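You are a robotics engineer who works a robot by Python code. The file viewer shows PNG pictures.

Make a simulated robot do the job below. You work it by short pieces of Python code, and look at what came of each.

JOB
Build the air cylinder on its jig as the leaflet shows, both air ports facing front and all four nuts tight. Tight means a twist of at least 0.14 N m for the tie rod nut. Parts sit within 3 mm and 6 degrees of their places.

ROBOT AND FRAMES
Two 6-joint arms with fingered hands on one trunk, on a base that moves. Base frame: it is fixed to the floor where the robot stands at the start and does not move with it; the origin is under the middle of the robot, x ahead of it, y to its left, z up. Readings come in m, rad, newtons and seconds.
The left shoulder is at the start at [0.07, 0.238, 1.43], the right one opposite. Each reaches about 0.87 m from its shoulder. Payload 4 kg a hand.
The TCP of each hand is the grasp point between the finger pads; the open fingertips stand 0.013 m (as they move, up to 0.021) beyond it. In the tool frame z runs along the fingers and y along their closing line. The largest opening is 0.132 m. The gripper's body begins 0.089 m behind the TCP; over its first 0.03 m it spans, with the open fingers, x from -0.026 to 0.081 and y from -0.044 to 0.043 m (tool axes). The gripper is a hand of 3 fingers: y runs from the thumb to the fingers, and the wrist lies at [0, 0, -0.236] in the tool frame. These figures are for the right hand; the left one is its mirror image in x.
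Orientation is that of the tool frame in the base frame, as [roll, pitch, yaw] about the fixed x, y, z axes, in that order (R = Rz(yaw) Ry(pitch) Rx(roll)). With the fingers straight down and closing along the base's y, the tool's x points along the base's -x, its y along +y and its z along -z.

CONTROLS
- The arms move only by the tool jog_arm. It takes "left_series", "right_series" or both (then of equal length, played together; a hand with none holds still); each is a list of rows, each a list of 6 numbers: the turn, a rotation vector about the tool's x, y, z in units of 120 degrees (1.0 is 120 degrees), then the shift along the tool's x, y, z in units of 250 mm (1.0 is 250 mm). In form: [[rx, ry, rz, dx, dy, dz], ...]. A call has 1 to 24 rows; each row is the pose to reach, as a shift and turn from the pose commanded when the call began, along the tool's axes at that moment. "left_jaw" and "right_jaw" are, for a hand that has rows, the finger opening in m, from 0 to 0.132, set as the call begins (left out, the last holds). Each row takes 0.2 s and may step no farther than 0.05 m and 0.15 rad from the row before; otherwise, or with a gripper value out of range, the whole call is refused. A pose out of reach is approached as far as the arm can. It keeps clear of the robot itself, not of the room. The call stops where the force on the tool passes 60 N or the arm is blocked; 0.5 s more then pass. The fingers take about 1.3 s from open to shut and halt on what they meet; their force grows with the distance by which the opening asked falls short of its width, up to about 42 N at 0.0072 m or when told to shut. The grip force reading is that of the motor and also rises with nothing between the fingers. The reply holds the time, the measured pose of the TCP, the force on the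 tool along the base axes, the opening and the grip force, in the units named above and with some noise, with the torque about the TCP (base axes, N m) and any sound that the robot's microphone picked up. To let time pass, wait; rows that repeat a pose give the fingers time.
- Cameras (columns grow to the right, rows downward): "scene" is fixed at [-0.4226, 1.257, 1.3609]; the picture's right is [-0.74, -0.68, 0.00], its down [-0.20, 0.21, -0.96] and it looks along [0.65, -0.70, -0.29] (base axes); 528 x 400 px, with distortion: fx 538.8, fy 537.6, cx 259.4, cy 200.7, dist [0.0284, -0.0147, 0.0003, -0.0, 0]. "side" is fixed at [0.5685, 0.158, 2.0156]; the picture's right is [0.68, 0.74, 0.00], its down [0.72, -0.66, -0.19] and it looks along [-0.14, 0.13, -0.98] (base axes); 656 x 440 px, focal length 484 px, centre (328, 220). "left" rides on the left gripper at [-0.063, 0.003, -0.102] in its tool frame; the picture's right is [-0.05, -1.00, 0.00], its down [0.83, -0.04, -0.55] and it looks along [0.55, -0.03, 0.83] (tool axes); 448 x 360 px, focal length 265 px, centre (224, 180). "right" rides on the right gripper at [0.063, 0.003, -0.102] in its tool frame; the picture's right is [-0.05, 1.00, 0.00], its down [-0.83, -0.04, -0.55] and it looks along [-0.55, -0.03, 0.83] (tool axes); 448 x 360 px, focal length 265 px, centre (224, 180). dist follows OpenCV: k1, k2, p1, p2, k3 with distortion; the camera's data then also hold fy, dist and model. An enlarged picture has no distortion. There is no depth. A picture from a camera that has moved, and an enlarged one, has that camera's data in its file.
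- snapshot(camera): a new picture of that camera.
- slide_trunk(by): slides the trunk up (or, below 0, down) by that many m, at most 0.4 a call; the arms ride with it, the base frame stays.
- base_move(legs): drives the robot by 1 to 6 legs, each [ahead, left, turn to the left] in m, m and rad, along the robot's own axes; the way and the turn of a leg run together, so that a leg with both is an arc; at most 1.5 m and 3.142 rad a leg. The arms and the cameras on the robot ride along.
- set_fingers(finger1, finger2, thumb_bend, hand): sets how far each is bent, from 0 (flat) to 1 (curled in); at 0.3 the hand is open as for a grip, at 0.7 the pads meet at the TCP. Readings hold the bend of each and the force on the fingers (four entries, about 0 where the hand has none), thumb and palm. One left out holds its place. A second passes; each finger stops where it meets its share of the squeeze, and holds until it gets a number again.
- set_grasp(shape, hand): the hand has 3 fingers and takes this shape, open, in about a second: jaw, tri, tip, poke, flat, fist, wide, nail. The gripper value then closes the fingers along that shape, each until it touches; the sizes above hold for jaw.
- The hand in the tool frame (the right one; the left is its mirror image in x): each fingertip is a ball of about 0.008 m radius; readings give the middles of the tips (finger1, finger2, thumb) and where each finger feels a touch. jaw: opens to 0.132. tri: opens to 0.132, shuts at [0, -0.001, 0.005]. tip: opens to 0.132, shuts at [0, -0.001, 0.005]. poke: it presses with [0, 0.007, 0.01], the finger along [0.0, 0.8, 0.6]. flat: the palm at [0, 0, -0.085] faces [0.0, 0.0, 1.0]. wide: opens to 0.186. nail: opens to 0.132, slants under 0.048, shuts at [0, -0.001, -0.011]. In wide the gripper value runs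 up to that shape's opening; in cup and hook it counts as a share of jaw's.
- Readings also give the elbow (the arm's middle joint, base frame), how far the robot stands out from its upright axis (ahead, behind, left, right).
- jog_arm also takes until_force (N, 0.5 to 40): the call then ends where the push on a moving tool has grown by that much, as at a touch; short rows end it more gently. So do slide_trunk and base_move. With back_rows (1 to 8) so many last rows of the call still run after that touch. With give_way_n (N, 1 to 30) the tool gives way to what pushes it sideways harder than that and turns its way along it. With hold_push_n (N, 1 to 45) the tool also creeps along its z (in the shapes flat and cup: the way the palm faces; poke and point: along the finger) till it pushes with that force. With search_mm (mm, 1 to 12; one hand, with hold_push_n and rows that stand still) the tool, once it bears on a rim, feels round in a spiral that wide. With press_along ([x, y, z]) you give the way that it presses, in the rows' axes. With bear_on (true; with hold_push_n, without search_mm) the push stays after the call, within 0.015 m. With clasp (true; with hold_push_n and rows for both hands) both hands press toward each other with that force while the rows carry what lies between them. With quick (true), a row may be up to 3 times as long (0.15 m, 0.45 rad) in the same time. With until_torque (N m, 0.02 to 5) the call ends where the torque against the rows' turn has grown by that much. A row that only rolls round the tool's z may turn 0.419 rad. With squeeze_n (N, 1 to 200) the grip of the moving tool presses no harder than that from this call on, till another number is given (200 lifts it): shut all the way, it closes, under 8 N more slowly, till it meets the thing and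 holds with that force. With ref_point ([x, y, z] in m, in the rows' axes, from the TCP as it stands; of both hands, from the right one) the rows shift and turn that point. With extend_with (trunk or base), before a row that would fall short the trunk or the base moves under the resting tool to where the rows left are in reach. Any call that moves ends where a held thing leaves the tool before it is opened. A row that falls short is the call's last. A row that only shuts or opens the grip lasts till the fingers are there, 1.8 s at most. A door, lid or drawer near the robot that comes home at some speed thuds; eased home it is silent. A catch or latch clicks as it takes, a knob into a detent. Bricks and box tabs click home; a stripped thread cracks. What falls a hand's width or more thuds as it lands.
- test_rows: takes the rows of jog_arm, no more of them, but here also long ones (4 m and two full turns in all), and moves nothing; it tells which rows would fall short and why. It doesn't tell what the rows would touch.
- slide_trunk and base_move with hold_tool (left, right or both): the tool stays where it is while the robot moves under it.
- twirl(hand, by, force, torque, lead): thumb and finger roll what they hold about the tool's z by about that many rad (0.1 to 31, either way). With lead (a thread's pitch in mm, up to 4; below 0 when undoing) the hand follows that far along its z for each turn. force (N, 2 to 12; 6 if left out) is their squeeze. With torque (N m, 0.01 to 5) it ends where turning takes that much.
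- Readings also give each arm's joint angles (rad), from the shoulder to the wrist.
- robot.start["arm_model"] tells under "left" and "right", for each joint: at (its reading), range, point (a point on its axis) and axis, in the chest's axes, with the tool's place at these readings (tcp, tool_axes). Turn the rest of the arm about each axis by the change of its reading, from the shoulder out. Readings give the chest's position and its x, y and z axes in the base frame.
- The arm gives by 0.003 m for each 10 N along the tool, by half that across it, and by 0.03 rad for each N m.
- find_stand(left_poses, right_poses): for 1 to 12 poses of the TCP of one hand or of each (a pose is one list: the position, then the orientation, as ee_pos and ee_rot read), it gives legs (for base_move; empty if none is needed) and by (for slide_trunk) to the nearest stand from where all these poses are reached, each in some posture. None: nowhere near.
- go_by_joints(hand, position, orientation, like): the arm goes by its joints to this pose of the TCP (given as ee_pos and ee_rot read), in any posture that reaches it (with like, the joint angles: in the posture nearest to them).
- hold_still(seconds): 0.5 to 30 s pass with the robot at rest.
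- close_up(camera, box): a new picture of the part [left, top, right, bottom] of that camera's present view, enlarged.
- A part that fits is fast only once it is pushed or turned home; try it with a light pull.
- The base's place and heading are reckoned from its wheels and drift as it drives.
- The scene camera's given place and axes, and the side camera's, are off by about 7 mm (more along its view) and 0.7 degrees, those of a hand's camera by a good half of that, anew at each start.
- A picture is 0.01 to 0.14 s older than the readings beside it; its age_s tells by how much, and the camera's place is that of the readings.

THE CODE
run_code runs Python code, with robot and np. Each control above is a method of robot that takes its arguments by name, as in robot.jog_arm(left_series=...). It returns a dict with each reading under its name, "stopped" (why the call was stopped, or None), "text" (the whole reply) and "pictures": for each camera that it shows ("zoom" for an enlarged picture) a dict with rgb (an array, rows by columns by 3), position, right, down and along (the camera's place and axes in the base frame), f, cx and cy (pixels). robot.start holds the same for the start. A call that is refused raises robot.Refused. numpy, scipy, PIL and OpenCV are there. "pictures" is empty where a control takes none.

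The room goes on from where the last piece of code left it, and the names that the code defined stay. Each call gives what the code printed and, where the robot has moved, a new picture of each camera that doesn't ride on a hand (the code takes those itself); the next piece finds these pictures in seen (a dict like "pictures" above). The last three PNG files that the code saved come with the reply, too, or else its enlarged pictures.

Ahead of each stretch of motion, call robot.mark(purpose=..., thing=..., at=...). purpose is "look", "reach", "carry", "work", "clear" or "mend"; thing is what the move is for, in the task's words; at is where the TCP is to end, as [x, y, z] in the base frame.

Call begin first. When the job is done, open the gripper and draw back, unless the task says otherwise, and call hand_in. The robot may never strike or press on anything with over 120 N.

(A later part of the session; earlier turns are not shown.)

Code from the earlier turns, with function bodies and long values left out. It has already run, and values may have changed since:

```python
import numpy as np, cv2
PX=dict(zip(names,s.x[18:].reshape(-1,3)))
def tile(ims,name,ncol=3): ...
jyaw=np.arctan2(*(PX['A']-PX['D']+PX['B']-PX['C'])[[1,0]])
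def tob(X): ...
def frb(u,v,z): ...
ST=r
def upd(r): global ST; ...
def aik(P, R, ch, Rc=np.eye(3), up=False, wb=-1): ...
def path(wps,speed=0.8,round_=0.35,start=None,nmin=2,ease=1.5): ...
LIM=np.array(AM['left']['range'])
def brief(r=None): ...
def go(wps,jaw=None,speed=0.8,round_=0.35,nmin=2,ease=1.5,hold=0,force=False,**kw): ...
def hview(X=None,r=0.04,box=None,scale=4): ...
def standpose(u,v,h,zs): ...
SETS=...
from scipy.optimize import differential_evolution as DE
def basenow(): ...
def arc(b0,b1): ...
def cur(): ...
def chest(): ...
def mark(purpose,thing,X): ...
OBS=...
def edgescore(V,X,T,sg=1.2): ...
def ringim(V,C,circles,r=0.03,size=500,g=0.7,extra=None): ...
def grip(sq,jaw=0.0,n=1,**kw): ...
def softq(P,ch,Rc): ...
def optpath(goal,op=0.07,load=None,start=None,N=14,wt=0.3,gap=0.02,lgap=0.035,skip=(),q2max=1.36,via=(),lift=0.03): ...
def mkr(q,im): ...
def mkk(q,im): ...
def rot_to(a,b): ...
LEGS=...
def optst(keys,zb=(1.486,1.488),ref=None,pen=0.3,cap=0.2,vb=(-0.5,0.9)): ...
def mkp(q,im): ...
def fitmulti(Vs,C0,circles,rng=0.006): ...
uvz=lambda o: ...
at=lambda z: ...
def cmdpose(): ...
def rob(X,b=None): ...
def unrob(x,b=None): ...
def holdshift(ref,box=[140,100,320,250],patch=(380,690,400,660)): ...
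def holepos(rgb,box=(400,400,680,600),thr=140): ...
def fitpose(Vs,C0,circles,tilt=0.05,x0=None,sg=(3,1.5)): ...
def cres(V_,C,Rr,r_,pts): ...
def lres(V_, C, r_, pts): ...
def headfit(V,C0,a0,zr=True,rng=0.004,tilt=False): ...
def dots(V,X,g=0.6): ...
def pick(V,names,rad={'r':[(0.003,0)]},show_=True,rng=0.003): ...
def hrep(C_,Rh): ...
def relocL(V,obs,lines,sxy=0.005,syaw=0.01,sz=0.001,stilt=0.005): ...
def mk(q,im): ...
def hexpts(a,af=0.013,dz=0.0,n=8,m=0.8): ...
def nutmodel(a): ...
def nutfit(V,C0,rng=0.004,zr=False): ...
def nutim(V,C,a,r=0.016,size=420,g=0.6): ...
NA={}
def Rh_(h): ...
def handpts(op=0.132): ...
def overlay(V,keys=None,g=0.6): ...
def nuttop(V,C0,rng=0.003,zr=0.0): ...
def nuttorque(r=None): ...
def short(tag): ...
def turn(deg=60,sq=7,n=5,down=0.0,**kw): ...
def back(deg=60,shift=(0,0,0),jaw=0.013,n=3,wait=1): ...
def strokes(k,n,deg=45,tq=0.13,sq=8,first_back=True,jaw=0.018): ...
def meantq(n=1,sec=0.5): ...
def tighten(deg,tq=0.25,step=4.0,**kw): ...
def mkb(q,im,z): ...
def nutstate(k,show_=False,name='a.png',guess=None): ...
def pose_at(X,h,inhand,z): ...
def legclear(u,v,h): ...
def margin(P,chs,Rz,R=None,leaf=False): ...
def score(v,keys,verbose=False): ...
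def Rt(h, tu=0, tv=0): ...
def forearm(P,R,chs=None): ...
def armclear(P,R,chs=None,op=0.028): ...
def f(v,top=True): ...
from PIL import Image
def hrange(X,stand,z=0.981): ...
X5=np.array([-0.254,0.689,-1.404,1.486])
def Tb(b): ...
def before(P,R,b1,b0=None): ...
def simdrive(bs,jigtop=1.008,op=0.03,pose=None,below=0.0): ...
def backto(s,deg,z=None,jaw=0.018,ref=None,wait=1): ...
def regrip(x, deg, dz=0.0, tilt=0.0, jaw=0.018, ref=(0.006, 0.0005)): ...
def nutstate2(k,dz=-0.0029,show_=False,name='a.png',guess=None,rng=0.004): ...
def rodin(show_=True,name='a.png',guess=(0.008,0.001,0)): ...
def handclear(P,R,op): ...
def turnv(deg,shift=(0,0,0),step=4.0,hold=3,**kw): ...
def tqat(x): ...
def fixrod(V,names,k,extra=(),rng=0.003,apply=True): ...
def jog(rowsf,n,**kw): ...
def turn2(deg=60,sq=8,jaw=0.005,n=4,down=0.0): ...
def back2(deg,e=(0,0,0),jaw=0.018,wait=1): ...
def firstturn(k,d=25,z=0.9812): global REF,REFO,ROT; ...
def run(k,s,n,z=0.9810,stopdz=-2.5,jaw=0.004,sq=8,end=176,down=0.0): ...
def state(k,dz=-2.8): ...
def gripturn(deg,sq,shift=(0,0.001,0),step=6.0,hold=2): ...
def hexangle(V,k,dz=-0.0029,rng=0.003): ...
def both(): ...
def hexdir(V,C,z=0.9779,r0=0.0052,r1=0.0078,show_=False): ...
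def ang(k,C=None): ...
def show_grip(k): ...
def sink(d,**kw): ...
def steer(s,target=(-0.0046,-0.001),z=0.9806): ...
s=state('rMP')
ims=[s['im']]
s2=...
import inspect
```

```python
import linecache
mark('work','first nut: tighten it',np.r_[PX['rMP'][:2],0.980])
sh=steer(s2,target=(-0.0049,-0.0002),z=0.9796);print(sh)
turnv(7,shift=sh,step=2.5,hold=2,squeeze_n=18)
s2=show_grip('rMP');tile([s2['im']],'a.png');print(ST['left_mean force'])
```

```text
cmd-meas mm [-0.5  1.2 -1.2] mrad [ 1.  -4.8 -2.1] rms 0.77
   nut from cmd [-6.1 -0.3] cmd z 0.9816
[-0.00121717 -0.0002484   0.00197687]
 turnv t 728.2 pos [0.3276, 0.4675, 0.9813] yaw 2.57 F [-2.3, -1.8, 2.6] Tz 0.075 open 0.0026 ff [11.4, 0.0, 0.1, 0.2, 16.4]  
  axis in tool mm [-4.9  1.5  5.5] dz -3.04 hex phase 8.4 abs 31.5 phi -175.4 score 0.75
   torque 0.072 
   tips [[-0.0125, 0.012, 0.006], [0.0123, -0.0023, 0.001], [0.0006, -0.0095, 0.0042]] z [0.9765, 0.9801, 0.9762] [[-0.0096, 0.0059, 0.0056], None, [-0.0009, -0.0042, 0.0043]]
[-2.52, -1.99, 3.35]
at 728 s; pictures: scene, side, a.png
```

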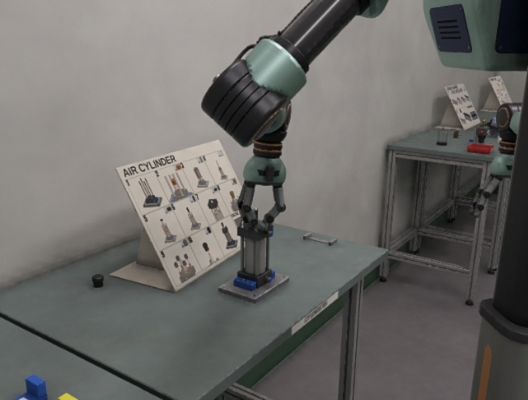

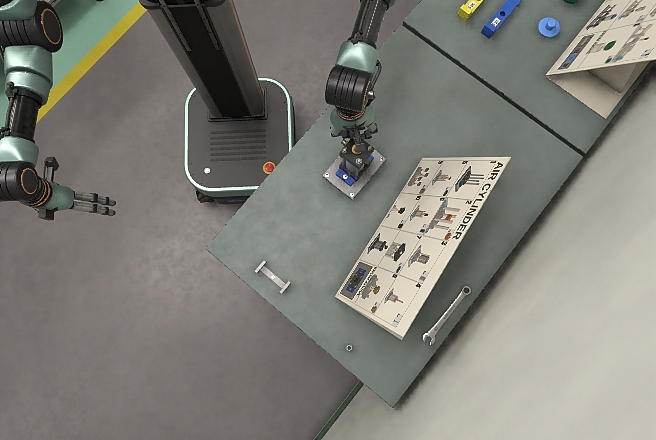

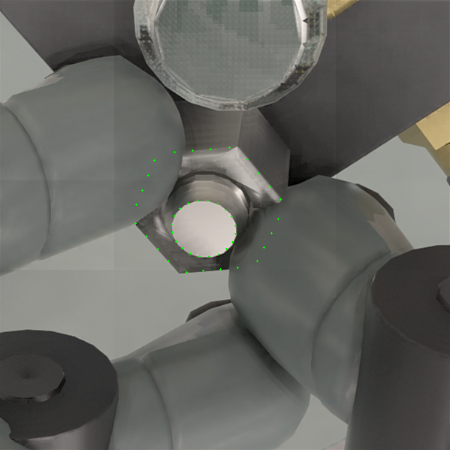

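```python
sh=steer(s2,target=(-0.0049,0.0),z=0.9788);print(sh)
turnv(4.5,shift=sh,step=1.5,hold=2,squeeze_n=28)
s2=show_grip('rMP');tile([s2['im']],'a.png');print(ST['left_mean force'])
```

```text
cmd-meas mm [ 0.9  2.6 -1.6] mrad [-2.1  1.9 -7.3] rms 0.82
   nut from cmd [-5.5 -1.1] cmd z 0.9797
[-0.00056434 -0.00115013  0.00088148]
 turnv t 729.3 pos [0.3279, 0.4685, 0.9813] yaw 2.486 F [-3.5, -0.7, 4.8] Tz 0.125 open 0.0025 ff [17.8, 0.0, 0.1, 0.0, 25.3]  
  axis in tool mm [-4.2  2.2  5.5] dz -3.08 hex phase 10.0 abs 28.2 phi 179.8 score 0.71
   torque 0.115 
   tips [[-0.0125, 0.012, 0.006], [0.0118, -0.0032, -0.0008], [0.0002, -0.0085, 0.0024]] z [0.9765, 0.9818, 0.9781] [[-0.0096, 0.0082, 0.0052], None, [0.0006, -0.004, 0.0034]]
[-2.97, -0.72, 4.12]
at 729 s; pictures: scene, side, a.png
```

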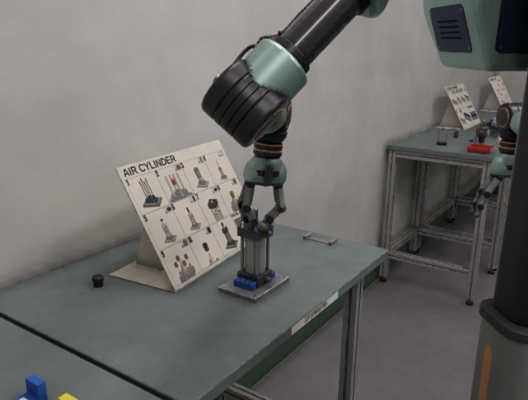

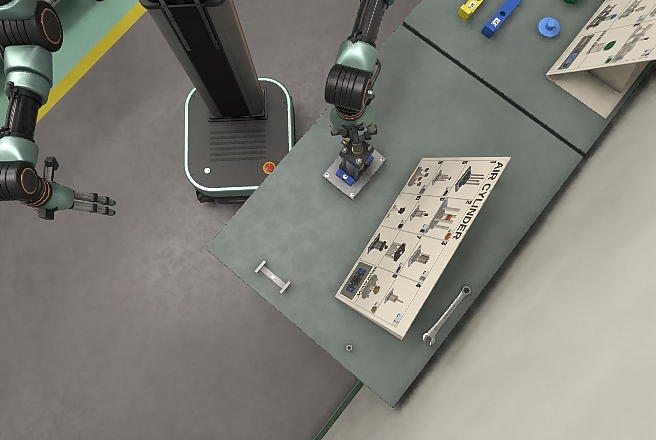

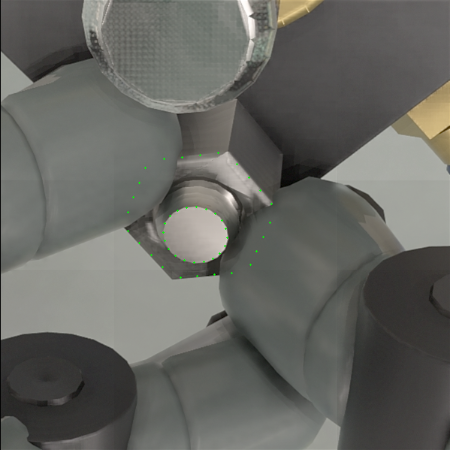

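```python
sh=steer(s2,target=(-0.0049,0.0),z=0.9762);print(sh)
turnv(4,shift=sh,step=1.4,hold=2)
s2=show_grip('rMP');tile([s2['im']],'a.png');print(ST['left_mean force'])
```

```text
cmd-meas mm [ 0.8  0.6 -3. ] mrad [ 0.2  2.  -3. ] rms 0.85
   nut from cmd [-3.9  1.6] cmd z 0.9783
[0.00099817 0.0013781  0.00204628]
 turnv t 730.4 pos [0.3272, 0.4691, 0.9795] yaw 2.42 F [-1.6, -3.4, 6.3] Tz 0.14 open 0.0025 ff [17.8, 0.0, 0.0, 0.1, 26.7]  
  axis in tool mm [-5.1  2.1  3.7] dz -3.07 hex phase 9.9 abs 24.4 phi 176.0 score 0.73
   torque 0.141 
   tips [[-0.0125, 0.012, 0.006], [0.0118, -0.0032, -0.0008], [0.0002, -0.0085, 0.0024]] z [0.9747, 0.98, 0.9763] [[-0.0094, 0.0072, 0.0055], None, [-0.0003, -0.0046, 0.0034]]
[-2.91, -2.84, 6.52]
at 730 s; pictures: scene, side, a.png
```

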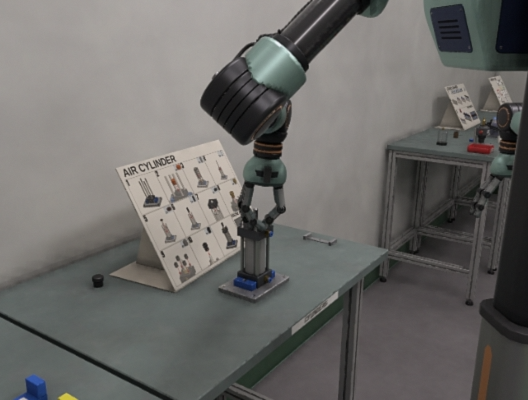

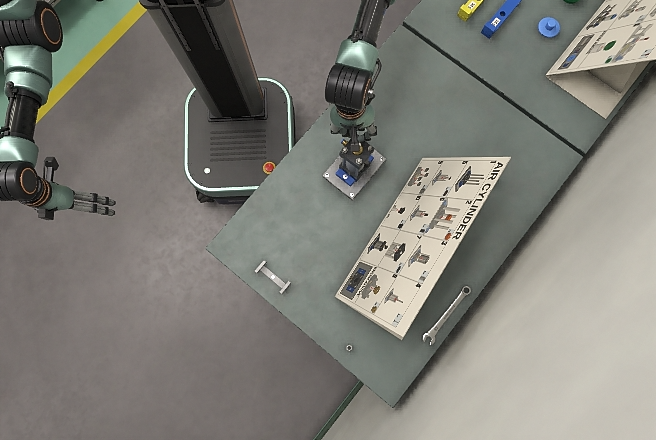

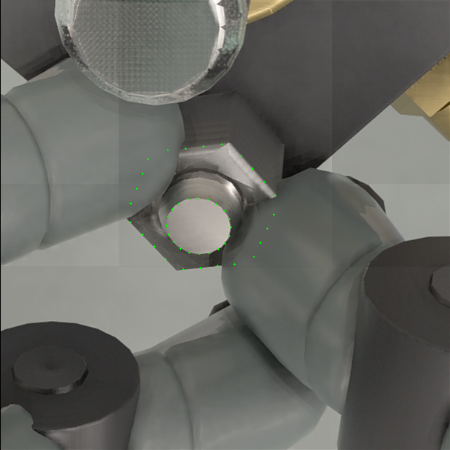

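```python
turnv(4.5,step=1.5,hold=2)
s2=show_grip('rMP');tile([s2['im']],'a.png');print(ST['left_mean force'])
```

```text
turnv t 731.5 pos [0.3274, 0.4696, 0.9793] yaw 2.34 F [-3.5, -4.6, 7.2] Tz 0.171 open 0.0024 ff [18.2, 0.0, 0.0, 0.1, 27.8]  
  axis in tool mm [-5.2  2.1  3.5] dz -3.12 hex phase 12.1 abs 22.0 phi 171.4 score 0.71
   torque 0.172 
   tips [[-0.0125, 0.012, 0.006], [0.0118, -0.0032, -0.0008], [0.0002, -0.0085, 0.0024]] z [0.9744, 0.9798, 0.9761] [[-0.01, 0.0074, 0.0045], None, [0.0001, -0.0041, 0.003]]
[-3.23, -3.7, 6.72]
at 732 s; pictures: scene, side, a.png
```

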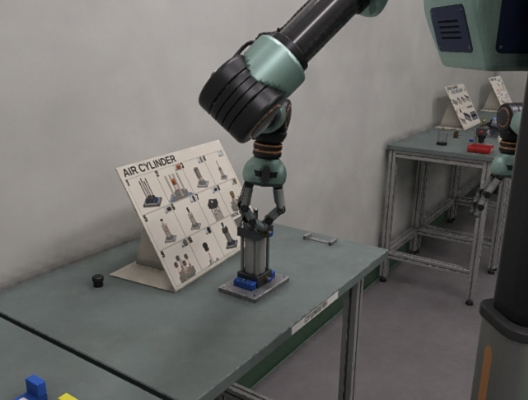

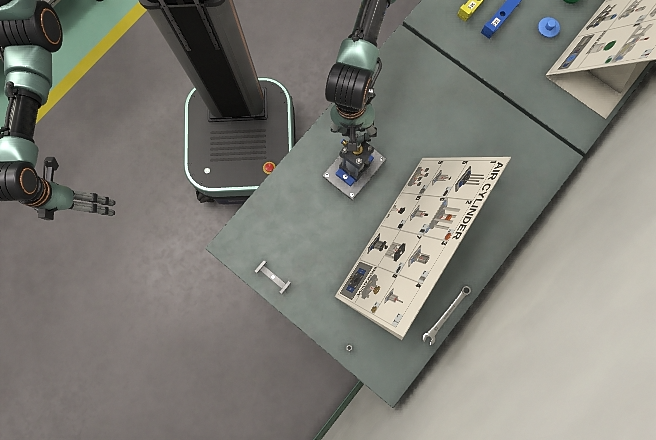

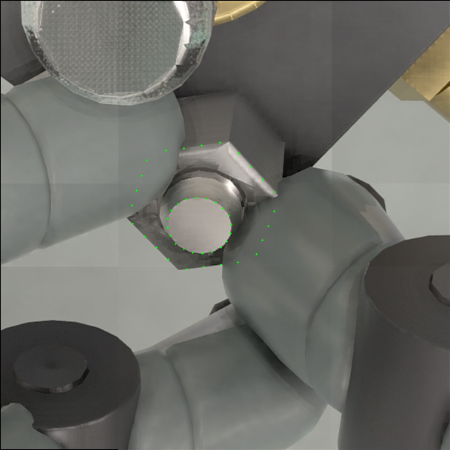

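```python
def tqmean(x,n=4):
    v=[]
    for i in range(n):
        upd(robot.hold_still(seconds=0.5));v.append(tqat(x))
    print('torque',np.round(v,3),'mean',round(float(np.mean(v)),3));return float(np.mean(v))
tqmean(s2['x'],3)
s2=show_grip('rMP');tile([s2['im']],'a.png')
```

```text
torque [0.188 0.17  0.158] mean 0.172
  axis in tool mm [-5.2  2.   3.5] dz -3.1 hex phase 12.2 abs 22.1 phi 171.4 score 0.71
   torque 0.158 
   tips [[-0.0125, 0.012, 0.006], [0.0118, -0.0032, -0.0008], [0.0002, -0.0085, 0.0024]] z [0.9744, 0.9798, 0.9761] [[-0.0094, 0.0065, 0.005], None, [-0.0004, -0.0038, 0.0027]]
at 733 s; pictures: scene, side, a.png
```

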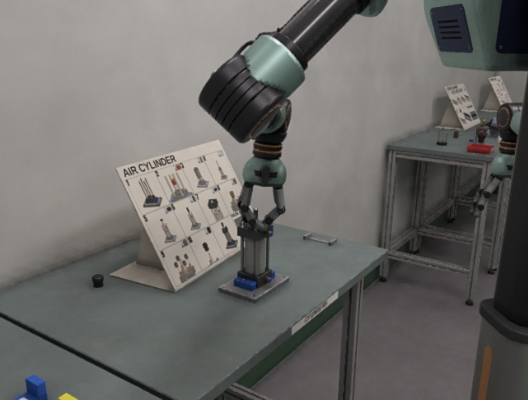

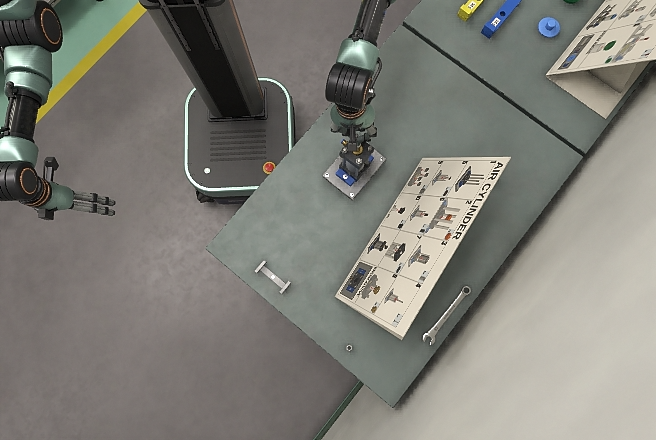

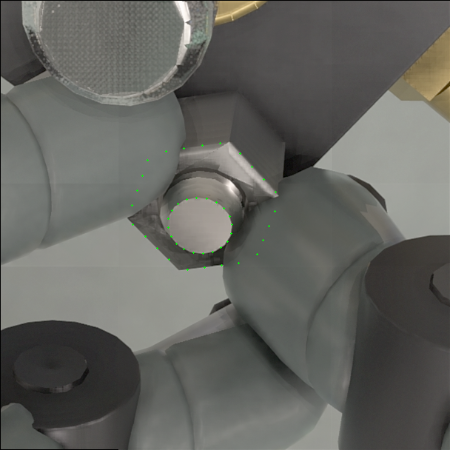

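```python
P,R=cur();mark('clear','first nut',P+[0,0,0.003])
up=R.T@[0,0,1.0]
upd(robot.jog_arm(left_series=[[0,0,0,*map(float,up*d/0.25)] for d in (0.001,0.002)],squeeze_n=10));short('ease')
upd(robot.jog_arm(left_series=[[0,0,0,*map(float,up*d/0.25)] for d in (0.001,0.003,0.005)],left_jaw=0.028));short('open')
s=state('rMP');a1,im1=ang('rMP',s['C']);tile([s['im'],im1],'a.png');print(cur()[0])
```

```text
ease t 733.9 pos [0.3292, 0.4698, 0.9787] yaw 2.34 F [-1.3, -2.3, 3.3] Tz 0.074 open 0.0023 ff [9.8, 0.0, 0.1, 0.1, 13.6]  
open t 735.1 pos [0.3299, 0.4714, 0.9833] yaw 2.338 F [-0.5, -0.6, 0.0] Tz -0.006 open 0.028 ff [0.0, 0.0, 0.1, 0.2, 0.0]  
  axis in tool mm [-6.4 -1.1  7.2] dz -2.77 hex phase 12.4 abs 22.2 phi 171.3 score 0.83
   torque -0.005 
rMP dir 22.3 ring 0.81
[0.32139719 0.4628268  0.9833    ]
at 735 s; pictures: scene, side, a.png
```

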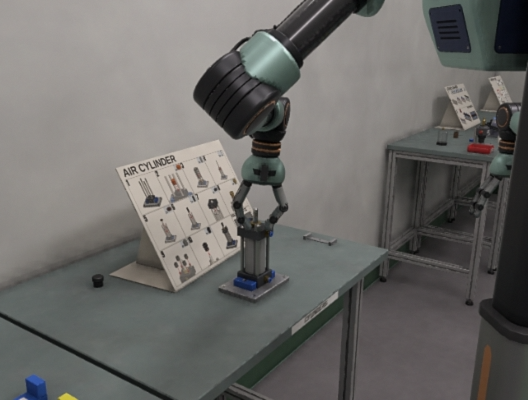

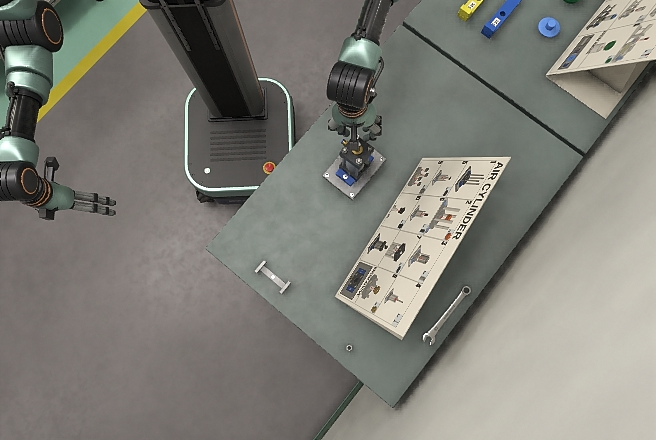

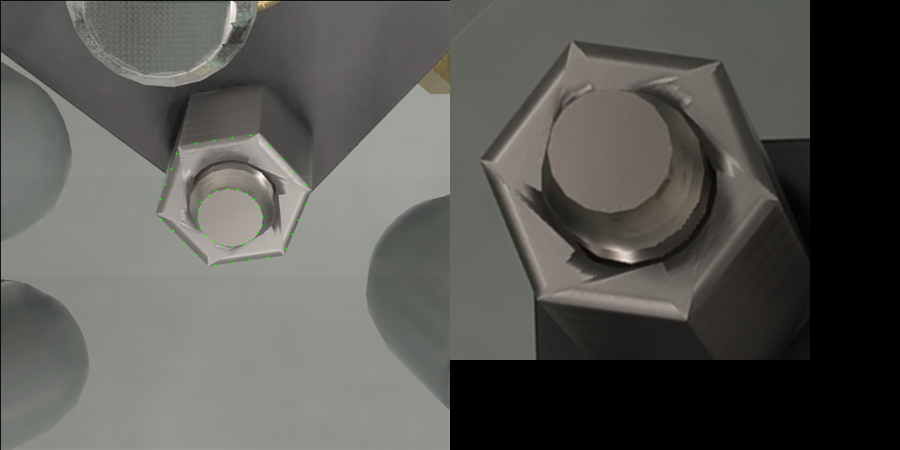

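```python
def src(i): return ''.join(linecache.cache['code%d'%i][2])
idx=[i for i in range(150,292) if 'code%d'%i in linecache.cache and ('nut4' in src(i) or 'nut3' in src(i) or 'simdrive' in src(i))]
print(idx)
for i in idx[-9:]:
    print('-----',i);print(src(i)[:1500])
```

```text
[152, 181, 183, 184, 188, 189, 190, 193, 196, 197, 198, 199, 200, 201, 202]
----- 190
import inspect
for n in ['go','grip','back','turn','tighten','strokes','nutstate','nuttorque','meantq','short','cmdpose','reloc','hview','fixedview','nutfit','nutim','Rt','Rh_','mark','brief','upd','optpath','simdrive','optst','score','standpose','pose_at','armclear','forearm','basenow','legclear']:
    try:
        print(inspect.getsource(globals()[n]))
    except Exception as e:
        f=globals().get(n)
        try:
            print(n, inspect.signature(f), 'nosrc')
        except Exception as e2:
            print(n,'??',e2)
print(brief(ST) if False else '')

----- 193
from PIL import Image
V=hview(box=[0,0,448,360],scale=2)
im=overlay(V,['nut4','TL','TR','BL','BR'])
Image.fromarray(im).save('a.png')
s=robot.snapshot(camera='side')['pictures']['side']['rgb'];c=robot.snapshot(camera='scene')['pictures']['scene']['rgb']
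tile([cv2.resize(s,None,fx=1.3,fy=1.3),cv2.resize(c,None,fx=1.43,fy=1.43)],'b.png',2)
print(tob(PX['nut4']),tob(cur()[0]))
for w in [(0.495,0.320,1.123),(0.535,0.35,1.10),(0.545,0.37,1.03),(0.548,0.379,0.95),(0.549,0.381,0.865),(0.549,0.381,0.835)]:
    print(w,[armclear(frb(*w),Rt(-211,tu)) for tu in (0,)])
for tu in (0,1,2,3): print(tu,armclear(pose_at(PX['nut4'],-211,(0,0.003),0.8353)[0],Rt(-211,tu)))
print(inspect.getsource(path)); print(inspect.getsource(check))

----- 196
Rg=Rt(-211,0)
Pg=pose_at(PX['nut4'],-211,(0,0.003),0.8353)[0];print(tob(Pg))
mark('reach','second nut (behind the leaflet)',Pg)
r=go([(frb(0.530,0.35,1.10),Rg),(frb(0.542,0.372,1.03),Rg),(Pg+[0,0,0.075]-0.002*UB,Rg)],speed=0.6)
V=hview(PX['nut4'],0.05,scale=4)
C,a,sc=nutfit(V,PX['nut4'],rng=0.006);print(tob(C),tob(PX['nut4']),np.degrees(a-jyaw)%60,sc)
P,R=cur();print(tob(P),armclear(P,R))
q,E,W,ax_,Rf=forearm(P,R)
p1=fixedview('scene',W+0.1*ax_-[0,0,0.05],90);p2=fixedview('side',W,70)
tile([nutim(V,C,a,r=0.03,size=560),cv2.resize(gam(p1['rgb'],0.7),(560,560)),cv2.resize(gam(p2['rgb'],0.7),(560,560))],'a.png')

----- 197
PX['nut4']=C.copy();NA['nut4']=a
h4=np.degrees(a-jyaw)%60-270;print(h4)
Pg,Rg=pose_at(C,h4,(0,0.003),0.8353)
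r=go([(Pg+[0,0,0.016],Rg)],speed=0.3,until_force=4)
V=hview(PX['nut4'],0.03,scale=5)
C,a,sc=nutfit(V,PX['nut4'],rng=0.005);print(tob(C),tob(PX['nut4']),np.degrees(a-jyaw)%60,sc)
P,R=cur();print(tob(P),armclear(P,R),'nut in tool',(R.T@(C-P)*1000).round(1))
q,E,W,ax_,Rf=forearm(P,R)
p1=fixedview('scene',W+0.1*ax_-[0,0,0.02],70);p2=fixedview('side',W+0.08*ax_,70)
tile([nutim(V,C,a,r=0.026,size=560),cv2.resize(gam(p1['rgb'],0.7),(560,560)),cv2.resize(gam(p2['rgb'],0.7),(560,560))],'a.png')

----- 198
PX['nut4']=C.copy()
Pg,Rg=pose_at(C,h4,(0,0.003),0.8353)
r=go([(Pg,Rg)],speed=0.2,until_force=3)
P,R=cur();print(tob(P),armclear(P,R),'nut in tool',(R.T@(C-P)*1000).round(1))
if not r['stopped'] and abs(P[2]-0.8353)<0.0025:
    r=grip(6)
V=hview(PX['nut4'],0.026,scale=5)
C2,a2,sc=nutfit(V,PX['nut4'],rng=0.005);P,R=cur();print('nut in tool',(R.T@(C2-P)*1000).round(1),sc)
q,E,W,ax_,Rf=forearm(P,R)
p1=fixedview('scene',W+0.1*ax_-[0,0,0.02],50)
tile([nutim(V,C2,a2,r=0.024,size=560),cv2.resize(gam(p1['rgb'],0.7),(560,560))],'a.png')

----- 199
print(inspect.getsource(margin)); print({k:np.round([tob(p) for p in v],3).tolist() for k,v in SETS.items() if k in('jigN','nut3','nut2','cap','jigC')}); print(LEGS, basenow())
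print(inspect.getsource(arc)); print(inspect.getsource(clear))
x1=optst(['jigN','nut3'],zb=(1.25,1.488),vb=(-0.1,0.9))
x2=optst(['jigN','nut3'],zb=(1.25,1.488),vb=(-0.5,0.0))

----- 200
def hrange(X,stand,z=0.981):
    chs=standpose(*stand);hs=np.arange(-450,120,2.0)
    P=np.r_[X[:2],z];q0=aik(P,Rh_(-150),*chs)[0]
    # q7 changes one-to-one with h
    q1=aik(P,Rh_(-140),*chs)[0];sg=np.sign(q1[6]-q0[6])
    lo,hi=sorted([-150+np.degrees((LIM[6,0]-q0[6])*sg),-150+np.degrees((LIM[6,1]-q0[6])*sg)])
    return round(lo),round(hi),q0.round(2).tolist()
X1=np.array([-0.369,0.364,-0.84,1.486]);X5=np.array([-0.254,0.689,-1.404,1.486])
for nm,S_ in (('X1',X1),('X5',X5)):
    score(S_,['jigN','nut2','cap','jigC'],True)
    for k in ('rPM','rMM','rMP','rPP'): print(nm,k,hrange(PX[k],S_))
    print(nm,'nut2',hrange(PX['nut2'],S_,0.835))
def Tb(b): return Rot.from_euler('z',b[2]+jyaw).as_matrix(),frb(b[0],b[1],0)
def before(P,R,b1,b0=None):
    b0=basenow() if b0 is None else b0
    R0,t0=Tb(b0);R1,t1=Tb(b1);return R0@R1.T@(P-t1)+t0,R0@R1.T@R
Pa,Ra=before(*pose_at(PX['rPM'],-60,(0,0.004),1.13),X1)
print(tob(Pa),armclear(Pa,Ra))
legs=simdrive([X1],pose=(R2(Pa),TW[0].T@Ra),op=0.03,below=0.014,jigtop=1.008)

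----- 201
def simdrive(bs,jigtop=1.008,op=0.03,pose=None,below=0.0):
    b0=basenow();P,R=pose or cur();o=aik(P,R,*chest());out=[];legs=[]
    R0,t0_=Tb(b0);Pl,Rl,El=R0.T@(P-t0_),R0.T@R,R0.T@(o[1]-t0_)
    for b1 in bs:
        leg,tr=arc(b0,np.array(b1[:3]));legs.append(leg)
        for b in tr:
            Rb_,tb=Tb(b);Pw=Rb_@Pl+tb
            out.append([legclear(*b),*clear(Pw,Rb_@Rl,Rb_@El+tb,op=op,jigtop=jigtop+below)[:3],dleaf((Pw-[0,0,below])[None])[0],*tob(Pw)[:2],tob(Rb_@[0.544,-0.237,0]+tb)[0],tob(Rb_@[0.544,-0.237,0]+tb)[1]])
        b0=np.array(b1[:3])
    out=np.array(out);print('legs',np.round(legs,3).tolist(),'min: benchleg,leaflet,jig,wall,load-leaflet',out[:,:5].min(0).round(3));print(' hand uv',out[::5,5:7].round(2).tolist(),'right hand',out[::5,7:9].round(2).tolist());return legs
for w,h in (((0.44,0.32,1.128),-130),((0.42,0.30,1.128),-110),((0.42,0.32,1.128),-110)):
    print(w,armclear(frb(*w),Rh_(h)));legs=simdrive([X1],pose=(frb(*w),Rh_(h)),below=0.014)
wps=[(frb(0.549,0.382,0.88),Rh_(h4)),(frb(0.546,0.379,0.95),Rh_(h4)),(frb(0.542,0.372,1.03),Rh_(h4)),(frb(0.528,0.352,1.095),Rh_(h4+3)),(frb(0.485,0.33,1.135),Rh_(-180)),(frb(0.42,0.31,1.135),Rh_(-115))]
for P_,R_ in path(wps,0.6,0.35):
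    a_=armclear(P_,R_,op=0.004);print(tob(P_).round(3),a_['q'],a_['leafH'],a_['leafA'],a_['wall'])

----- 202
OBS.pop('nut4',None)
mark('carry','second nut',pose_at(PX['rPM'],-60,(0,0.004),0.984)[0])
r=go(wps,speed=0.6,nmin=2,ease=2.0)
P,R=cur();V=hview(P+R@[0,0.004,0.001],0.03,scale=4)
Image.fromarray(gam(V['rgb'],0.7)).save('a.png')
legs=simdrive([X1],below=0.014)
at 735 s; pictures: none, as the robot has not moved
```

```python
print({k:np.round([tob(p) for p in v],3).tolist() for k,v in SETS.items() if k in('nut3','cap','jigN','jigC')})
print(OBS.keys())
```

```text
{'cap': [[0.436, 0.602, 0.84], [0.436, 0.602, 0.87]], 'nut3': [[0.425, 0.039, 0.835], [0.425, 0.039, 0.87]], 'jigN': [[0.128, 0.369, 0.978], [0.128, 0.369, 1.005], [0.128, 0.42, 0.978], [0.128, 0.42, 1.005], [0.179, 0.42, 0.978], [0.179, 0.42, 1.005], [0.179, 0.369, 0.978], [0.179, 0.369, 1.005]], 'jigC': [[0.153, 0.394, 1.0], [0.153, 0.394, 1.045]]}
dict_keys(['base', 'nut3', 'cap', 'piston', 'headon', 'bushon', 'rMM', 'rMP', 'rPP', 'rPM', 'nutMP', 'nutPM', 'nutMM'])
at 735 s; pictures: none, as the robot has not moved
```

```python
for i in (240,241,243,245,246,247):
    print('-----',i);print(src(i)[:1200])
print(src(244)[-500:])
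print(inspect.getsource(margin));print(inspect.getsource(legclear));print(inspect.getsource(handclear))
b0=basenow();print(b0, chest()[0])
ref=np.r_[(b0+X5[:3])/2,1.486]
xa=optst(['nut3'],ref=np.r_[b0,1.486],cap=0.12)
xb=optst(['nut3'],zb=(1.25,1.488),ref=np.r_[b0,1.486],cap=0.12)
xc_=optst(['nut3','jigN'],zb=(1.25,1.488))
```

```text
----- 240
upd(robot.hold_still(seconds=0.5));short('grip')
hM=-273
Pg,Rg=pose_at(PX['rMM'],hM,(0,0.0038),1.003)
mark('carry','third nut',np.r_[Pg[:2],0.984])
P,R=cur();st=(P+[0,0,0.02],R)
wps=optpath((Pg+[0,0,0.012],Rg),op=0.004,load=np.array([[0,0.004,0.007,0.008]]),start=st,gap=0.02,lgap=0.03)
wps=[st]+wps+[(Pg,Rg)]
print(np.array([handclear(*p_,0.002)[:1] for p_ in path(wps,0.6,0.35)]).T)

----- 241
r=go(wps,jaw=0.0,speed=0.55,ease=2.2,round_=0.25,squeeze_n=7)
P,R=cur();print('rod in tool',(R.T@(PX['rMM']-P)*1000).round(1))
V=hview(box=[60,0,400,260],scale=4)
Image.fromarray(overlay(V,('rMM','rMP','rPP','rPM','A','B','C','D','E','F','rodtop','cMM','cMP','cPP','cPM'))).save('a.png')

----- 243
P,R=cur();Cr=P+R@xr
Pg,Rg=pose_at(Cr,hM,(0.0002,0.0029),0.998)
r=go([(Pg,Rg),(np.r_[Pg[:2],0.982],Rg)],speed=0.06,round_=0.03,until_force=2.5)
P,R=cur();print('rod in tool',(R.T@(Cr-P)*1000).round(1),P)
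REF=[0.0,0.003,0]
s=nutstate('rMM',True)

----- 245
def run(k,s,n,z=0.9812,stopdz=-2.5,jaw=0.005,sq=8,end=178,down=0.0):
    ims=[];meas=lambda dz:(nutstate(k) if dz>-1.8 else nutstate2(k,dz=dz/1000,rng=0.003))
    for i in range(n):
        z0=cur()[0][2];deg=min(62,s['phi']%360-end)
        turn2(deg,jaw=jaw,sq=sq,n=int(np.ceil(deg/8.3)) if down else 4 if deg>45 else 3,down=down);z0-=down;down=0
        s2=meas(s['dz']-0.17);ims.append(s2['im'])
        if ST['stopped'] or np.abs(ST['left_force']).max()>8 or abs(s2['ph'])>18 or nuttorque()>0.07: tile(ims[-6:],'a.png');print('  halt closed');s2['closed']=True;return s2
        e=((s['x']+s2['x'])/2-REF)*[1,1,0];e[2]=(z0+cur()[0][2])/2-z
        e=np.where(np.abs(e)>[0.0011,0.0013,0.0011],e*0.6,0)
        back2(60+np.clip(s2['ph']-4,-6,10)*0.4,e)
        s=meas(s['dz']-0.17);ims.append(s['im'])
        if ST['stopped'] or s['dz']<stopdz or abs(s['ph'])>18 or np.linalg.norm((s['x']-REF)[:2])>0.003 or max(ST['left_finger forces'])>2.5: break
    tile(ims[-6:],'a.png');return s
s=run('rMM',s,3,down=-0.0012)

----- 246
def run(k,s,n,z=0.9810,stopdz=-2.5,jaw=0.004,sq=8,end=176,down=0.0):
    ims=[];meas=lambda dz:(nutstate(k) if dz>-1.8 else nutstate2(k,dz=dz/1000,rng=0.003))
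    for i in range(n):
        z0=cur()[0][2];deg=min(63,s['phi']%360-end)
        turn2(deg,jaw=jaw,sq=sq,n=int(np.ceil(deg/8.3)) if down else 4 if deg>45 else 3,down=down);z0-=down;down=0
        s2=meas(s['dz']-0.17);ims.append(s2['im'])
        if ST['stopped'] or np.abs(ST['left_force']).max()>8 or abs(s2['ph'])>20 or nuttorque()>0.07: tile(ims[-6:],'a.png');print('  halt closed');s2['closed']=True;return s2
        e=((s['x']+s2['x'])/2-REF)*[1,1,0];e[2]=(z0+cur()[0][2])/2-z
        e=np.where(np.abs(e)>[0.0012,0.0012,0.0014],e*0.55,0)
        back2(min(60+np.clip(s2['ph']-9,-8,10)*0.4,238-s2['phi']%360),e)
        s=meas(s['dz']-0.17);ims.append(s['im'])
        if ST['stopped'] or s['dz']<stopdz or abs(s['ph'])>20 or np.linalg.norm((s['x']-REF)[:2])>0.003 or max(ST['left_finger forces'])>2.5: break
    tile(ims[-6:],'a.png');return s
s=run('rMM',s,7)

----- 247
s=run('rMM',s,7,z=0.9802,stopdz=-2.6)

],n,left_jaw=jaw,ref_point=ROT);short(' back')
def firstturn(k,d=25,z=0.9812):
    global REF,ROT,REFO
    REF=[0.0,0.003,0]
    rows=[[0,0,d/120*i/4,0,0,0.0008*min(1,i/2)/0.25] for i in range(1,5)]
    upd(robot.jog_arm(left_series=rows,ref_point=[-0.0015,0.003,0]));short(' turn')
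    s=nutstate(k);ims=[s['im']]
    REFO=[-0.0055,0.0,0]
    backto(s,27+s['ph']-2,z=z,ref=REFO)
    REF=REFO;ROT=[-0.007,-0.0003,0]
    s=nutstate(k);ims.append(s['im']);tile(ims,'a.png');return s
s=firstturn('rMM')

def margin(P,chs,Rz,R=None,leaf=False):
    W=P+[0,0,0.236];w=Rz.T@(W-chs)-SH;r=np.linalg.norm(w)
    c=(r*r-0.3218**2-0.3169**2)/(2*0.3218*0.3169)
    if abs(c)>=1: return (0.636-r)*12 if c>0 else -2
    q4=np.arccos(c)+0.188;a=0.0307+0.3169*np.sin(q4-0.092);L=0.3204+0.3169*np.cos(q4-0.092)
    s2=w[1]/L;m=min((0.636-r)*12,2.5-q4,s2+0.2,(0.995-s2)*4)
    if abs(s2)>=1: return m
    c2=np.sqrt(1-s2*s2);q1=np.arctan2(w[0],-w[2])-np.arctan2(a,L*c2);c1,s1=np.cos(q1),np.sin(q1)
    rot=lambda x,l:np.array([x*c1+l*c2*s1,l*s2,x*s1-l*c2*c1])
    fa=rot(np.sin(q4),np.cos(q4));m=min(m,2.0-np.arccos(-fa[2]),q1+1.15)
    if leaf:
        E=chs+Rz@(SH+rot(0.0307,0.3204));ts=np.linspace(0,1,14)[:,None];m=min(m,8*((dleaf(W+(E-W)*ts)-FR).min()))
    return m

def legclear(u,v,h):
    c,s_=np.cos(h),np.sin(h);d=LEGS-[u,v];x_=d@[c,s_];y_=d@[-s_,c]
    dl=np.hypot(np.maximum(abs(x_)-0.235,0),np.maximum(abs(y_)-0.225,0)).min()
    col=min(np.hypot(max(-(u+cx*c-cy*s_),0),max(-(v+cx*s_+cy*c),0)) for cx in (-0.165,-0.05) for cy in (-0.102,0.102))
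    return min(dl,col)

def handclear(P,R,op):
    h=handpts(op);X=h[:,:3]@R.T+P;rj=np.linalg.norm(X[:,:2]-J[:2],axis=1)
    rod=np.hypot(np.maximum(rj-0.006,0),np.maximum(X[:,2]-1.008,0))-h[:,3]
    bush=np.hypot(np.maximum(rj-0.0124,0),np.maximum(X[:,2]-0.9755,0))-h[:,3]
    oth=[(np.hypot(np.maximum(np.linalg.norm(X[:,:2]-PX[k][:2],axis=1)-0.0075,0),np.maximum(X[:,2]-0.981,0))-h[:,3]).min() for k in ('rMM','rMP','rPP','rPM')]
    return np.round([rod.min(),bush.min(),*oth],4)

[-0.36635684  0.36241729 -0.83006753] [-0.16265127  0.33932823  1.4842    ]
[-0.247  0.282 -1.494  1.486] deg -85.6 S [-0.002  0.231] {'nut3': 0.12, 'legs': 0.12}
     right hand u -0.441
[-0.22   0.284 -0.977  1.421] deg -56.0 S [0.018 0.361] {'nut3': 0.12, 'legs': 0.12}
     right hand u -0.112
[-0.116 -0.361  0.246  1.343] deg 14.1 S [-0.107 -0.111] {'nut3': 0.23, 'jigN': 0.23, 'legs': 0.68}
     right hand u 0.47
at 735 s; pictures: none, as the robot has not moved
```

```python
score(X5,['jigN','cap','jigC'],True);print(LEGS)
def cost(v):
    chs,Rz=standpose(*v);m=min(margin(P,chs,Rz,leaf=True) for P in SETS['nut3']);lc=legclear(*v[:3])
    d=np.hypot(*(v[:2]-b0[:2]))+0.25*abs(v[2]-b0[2])+np.hypot(*(v[:2]-X5[:2]))+0.25*abs(v[2]-X5[2])+2*abs(v[3]-1.486)
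    return d+20*max(0,0.17-m)+40*max(0,0.045-lc)
for zb in ((1.486,1.488),(1.25,1.488)):
    o=DE(cost,[(-0.5,0.1),(-0.2,0.7),(-2.0,0.2),zb],popsize=14,maxiter=90,seed=1,tol=1e-4,polish=False);print(o.fun);score(o.x,['nut3'],True);print(legclear(*o.x[:3]))
    if zb[0]>1.4: XA=o.x.copy()
    else: XB=o.x.copy()
```

```text
[-0.254  0.689 -1.404  1.486] deg -80.4 S [-0.006  0.66 ] {'jigN': 0.17, 'cap': 0.14, 'jigC': 0.18, 'legs': 0.18}
[[0.015 0.05 ]
 [0.015 0.13 ]
 [0.015 0.66 ]
 [0.015 0.74 ]
 [0.015 0.83 ]
 [0.015 0.92 ]
 [0.065 0.05 ]
 [0.065 0.13 ]
 [0.065 0.66 ]
 [0.065 0.74 ]
 [0.065 0.83 ]
 [0.065 0.92 ]
 [0.1   0.05 ]
 [0.15  0.05 ]
 [0.2   0.05 ]
 [0.25  0.05 ]
 [0.3   0.05 ]
 [0.35  0.05 ]
 [0.4   0.05 ]
 [0.45  0.05 ]
 [0.5   0.05 ]
 [0.55  0.05 ]]
0.8150089174188765
[-0.234  0.309 -1.7    1.486] deg -97.4 S [-0.005  0.209] {'nut3': 0.17, 'legs': 0.23}
0.045010296974763025
0.6951666877950579
[-0.21   0.376 -1.402  1.447] deg -80.3 S [0.038 0.348] {'nut3': 0.17, 'legs': 0.23}
0.04521278901281506
at 735 s; pictures: none, as the robot has not moved
```

```python
P,R=cur()
Pl=(P+[0,0,0.065],Rh_(-60))
for nm,S_ in (('XA',XA),('XB',XB)):
    print(nm);legs=simdrive([S_],pose=Pl,op=0.028)
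    chs=standpose(*S_)
    print('  hrange',hrange(PX['nut3'],S_,0.835))
    for hh in (-48.8,-108.8,-168.8):
        print('  ',hh,armclear(*pose_at(PX['nut3'],hh,(0,0.003),0.835),chs=chs))
    leg,tr=arc(S_[:3],X5[:3]);print('  to X5',np.round(leg,3),round(min(legclear(*b) for b in tr),3))
print(np.degrees(NA['nut3']-jyaw)%60,tob(PX['nut3']))
for ph_ in range(200,241,5): print(ph_,handclear(*pose_at(PX['rPP'],45+ph_-360,(0,0.004),0.9835),0.001))
print(hrange(PX['rPP'],X5),hrange(PX['rMM'],X5),hrange(PX['rPM'],X5))
```

```text
XA
Traceback (most recent call last):
  File "code305", line 4, in <module>
    print(nm);legs=simdrive([S_],pose=Pl,op=0.028)
                   ~~~~~~~~^^^^^^^^^^^^^^^^^^^^^^^
  File "code201", line 3, in simdrive
    R0,t0_=Tb(b0);Pl,Rl,El=R0.T@(P-t0_),R0.T@R,R0.T@(o[1]-t0_)
                                                     ~^^^
TypeError: 'NoneType' object is not subscriptable
at 735 s; pictures: none, as the robot has not moved
```

```python
P,R=cur();print(tob(P),aik(P,R,*chest())[0].round(2))
for dz in (0.03,0.045,0.055,0.065,0.08):
    for hh in (-54,-70):
        o=aik(P+[0,0,dz],Rh_(hh),*chest());print(dz,hh,None if o is None else o[0].round(2))
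print(LIM)
```

```text
[0.13046801 0.41968983 0.9833    ] [-0.46  0.81  0.    2.06  0.62 -1.5   1.83]
0.03 -54 [-0.55  1.11  0.    2.11  0.91 -1.31  1.95]
0.03 -70 [-0.55  1.11  0.    2.11  0.91 -1.31  1.67]
0.045 -54 [-0.59  1.25  0.    2.14  0.99 -1.23  2.03]
0.045 -70 [-0.59  1.25  0.    2.14  0.99 -1.23  1.75]
0.055 -54 [-0.65  1.4   0.    2.16  1.05 -1.13  2.12]
0.055 -70 [-0.65  1.4   0.    2.16  1.05 -1.13  1.84]
0.065 -54 None
0.065 -70 None
0.08 -54 None
0.08 -70 None
[[-1.15192  2.96706]
 [-0.40143  2.56563]
 [ 0.       0.     ]
 [ 0.03491  2.51327]
 [-2.86234  2.86234]
 [-2.00713  2.00713]
 [-3.00197  3.00197]]
at 735 s; pictures: none, as the robot has not moved
```

```python
for nm,S_ in (('XA',XA),('XB',XB)):
    print(nm)
    chs=standpose(*S_)
    print('  hrange',hrange(PX['nut3'],S_,0.835))
    for hh in (-48.8,-108.8,-168.8):
        print('  ',hh,armclear(*pose_at(PX['nut3'],hh,(0,0.003),0.835),chs=chs))
    leg,tr=arc(S_[:3],X5[:3]);print('  to X5',np.round(leg,3),round(min(legclear(*b) for b in tr),3))
    for w in ((0.28,0.05,1.045),(0.32,0.02,1.045)):
        Pa,Ra=before(frb(*w),Rh_(-108.8),S_);print('  before',tob(Pa).round(3),armclear(Pa,Ra))
        try: legs=simdrive([S_],pose=(Pa,Ra),op=0.028)
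        except Exception as e: print(e)
print(np.degrees(NA['nut3']-jyaw)%60,tob(PX['nut3']))
for ph_ in range(200,241,5): print(ph_,handclear(*pose_at(PX['rPP'],45+ph_-360,(0,0.004),0.9835),0.001))
print(hrange(PX['rPP'],X5),hrange(PX['rMM'],X5),hrange(PX['rPM'],X5))
```

```text
XA
  hrange (-308, 36, [-0.21, 0.87, 0.0, 0.65, 1.29, -0.89, -0.25])
   -48.8 {'q': [-0.22, 0.86, 0.0, 0.66, 1.28, -0.89, 1.53], 'ok': True, 'leafH': 0.0414, 'leafA': 0.0535, 'wall': 0.1233}
   -108.8 {'q': [-0.24, 0.87, 0.0, 0.68, 1.29, -0.88, 0.49], 'ok': True, 'leafH': 0.0432, 'leafA': 0.0509, 'wall': 0.121}
   -168.8 {'q': [-0.23, 0.87, 0.0, 0.66, 1.3, -0.88, -0.57], 'ok': True, 'leafH': 0.0362, 'leafA': 0.0485, 'wall': 0.1358}
  to X5 [-0.382 -0.013  0.296] 0.011
  before [0.163 0.588 1.045] None
'NoneType' object is not subscriptable
  before [0.212 0.6   1.045] None
'NoneType' object is not subscriptable
XB
  hrange (-314, 30, [0.39, 0.6, 0.0, 0.65, 0.6, -1.18, -0.15])
   -48.8 {'q': [0.39, 0.59, 0.0, 0.66, 0.59, -1.18, 1.62], 'ok': True, 'leafH': 0.0414, 'leafA': 0.0498, 'wall': 0.1233}
   -108.8 {'q': [0.37, 0.6, 0.0, 0.68, 0.6, -1.19, 0.58], 'ok': True, 'leafH': 0.0432, 'leafA': 0.0478, 'wall': 0.121}
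   -168.8 {'q': [0.37, 0.6, 0.0, 0.67, 0.6, -1.19, -0.47], 'ok': True, 'leafH': 0.0362, 'leafA': 0.0453, 'wall': 0.1358}
  to X5 [-0.316  0.009 -0.002] 0.035
  before [0.222 0.354 1.045] {'q': [-0.03, 0.77, 0.0, 1.82, 0.78, -1.72, 1.25], 'ok': True, 'leafH': 0.1329, 'leafA': 0.2522, 'wall': 0.3209}
legs [[0.057, 0.148, -0.572]] min: benchleg,leaflet,jig,wall,load-leaflet [0.045 0.103 0.037 0.261 0.14 ]
 hand uv [[0.22, 0.35], [0.26, 0.26], [0.28, 0.15], [0.28, 0.05]] right hand [[-0.17, -0.2], [-0.23, -0.21], [-0.29, -0.21], [-0.35, -0.2]]
  before [0.272 0.35  1.045] {'q': [0.12, 0.74, 0.0, 1.62, 0.74, -1.73, 1.11], 'ok': True, 'leafH': 0.0904, 'leafA': 0.2174, 'wall': 0.271}
legs [[0.057, 0.148, -0.572]] min: benchleg,leaflet,jig,wall,load-leaflet [0.045 0.065 0.073 0.217 0.103]
 hand uv [[0.27, 0.35], [0.31, 0.24], [0.33, 0.13], [0.32, 0.02]] right hand [[-0.17, -0.2], [-0.23, -0.21], [-0.29, -0.21], [-0.35, -0.2]]
41.24460104910211 [0.42542965 0.0393042  0.8334037 ]
200 [ 0.0068  0.0009  0.0331  0.0095 -0.003   0.011 ]
205 [ 0.0078  0.0019  0.0341  0.0084 -0.003   0.0119]
210 [ 0.0089  0.0029  0.0351  0.0074 -0.003   0.0122]
215 [ 0.0096  0.0036  0.0338  0.0067 -0.003   0.0124]
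220 [ 0.008   0.0025  0.0321  0.0063 -0.003   0.0129]
225 [ 0.0061  0.0015  0.0299  0.0061 -0.003   0.0134]
230 [ 0.004   0.0005  0.0278  0.0062 -0.003   0.0141]
235 [ 0.0016 -0.0004  0.0258  0.0066 -0.003   0.0148]
240 [-0.0008 -0.0013  0.024   0.0073 -0.003   0.0157]
(-355, -11, [-0.27, 0.63, 0.0, 1.95, 0.61, -1.61, 0.58]) (-349, -5, [-0.13, 0.37, 0.0, 1.91, 0.38, -1.75, 0.48]) (-350, -6, [-0.12, 0.51, 0.0, 1.84, 0.51, -1.69, 0.49])
at 735 s; pictures: none, as the robot has not moved
```

```python
P,R=cur()
Pa,Ra=before(frb(0.29,0.045,1.045),Rh_(-108.8),XB)
st=(P+[0,0,0.028],R)
wps=[st]+optpath((Pa,Ra),op=0.028,start=st,gap=0.015,lgap=0.035,N=8)
pp=path(wps,0.7,0.3)
print(np.array([handclear(*p_,0.028) for p_ in pp]).T)
print([aik(*p_,*chest())[0][1].round(2) for p_ in pp])
```

```text
opt: leaf 0.123 obs [0.015 0.014 0.015 0.023 0.031 0.038 0.045 0.051 0.058 0.063] q2max 0.95 q6max 1.72 tiltmax 6.0
  uvz [[0.13, 0.42, 1.011], [0.157, 0.397, 1.036], [0.179, 0.38, 1.049], [0.201, 0.368, 1.051], [0.223, 0.359, 1.048]]
[[0.0148 0.0115 0.0157 0.0305 0.0455 0.0605 0.066 ]
 [0.0141 0.0327 0.0459 0.0591 0.0683 0.0768 0.0802]
 [0.0225 0.0286 0.0406 0.0557 0.0691 0.0819 0.0867]
 [0.0061 0.0243 0.0457 0.0674 0.0839 0.0981 0.103 ]
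 [0.0067 0.0263 0.0436 0.0572 0.0716 0.0785 0.0814]
 [0.0375 0.0407 0.0464 0.0526 0.056  0.0591 0.0612]]
[np.float64(0.85), np.float64(0.94), np.float64(0.94), np.float64(0.9), np.float64(0.85), np.float64(0.79), np.float64(0.77)]
at 735 s; pictures: none, as the robot has not moved
```

```python
Pg,Rg=pose_at(PX['nut3'],-108.8,(0,0.003),0.835)
mark('reach','fourth nut',Pg)
r=go(wps,jaw=0.028,speed=0.5,round_=0.2,ease=2.0)
legs=simdrive([XB],op=0.028)
if not r['stopped']:
    r=upd(robot.base_move(legs=legs));brief();print(basenow(),tob(cur()[0]))
V=hview(box=[0,0,448,360],scale=2)
Image.fromarray(overlay(V,['nut3','TL','TR','BL','BR'])).save('a.png')
print(list(PX.keys()))
```

```text
t 738.0 stop None pos [0.4379, 0.4179, 1.0458] rot [3.14, 0.001, 1.941] F [0.4, 0.3, -0.1] T [0.01, -0.03, 0.02] open 0.0282 grip 0.0
   ff [0.0, 0.1, 0.0, 0.0, 0.0, 0.0] tips [[-0.0117, 0.0214, 0.0051], [0.0118, 0.022, 0.0046], [0.0003, -0.0229, 0.0043]] q [-0.019, 0.785, 0.0, 1.805, 0.792, -1.712, 1.241] chest [-0.1556, 0.3543, 1.4852]
   >> left joints allow a turn about the tool's z of: [4.189, -1.745]
legs [[0.057, 0.148, -0.572]] min: benchleg,leaflet,jig,wall,load-leaflet [0.045 0.097 0.043 0.253 0.134]
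 hand uv [[0.23, 0.35], [0.27, 0.25], [0.29, 0.15], [0.29, 0.04]] right hand [[-0.17, -0.2], [-0.23, -0.21], [-0.29, -0.21], [-0.35, -0.2]]
t 740.5 stop None pos [0.536, 0.1174, 1.046] rot [3.14, 0.001, 1.37] F [0.4, 0.3, 0.1] T [0.01, 0.01, -0.01] open 0.0282 grip 0.0
   ff [0.0, 0.0, 0.0, 0.0, 0.1, 0.1] tips [[-0.0117, 0.0214, 0.0051], [0.0118, 0.022, 0.0046], [0.0003, -0.0229, 0.0043]] q [-0.019, 0.785, 0.0, 1.803, 0.792, -1.712, 1.241] chest [0.0014, 0.383, 1.4856]
[-0.2119237   0.37626116 -1.40306753] [0.29079964 0.04274557 1.046     ]
['A', 'B', 'BL', 'BR', 'C', 'D', 'E', 'F', 'H', 'bush', 'h1', 'h2', 'h3', 'h4', 'hc', 'nut1', 'nut2', 'nut3', 'nut4', 'or2', 'orange', 'ptop', 'rMM', 'rMP', 'rPM', 'rPP', 'spring', 'tube', 'washer', 'TL', 'TR', 'tubetop', 'rodtop', 'cMM', 'bMM', 'cMP', 'bMP', 'cPP', 'bPP', 'cPM', 'bPM']
at 740 s; pictures: scene, side, a.png
```

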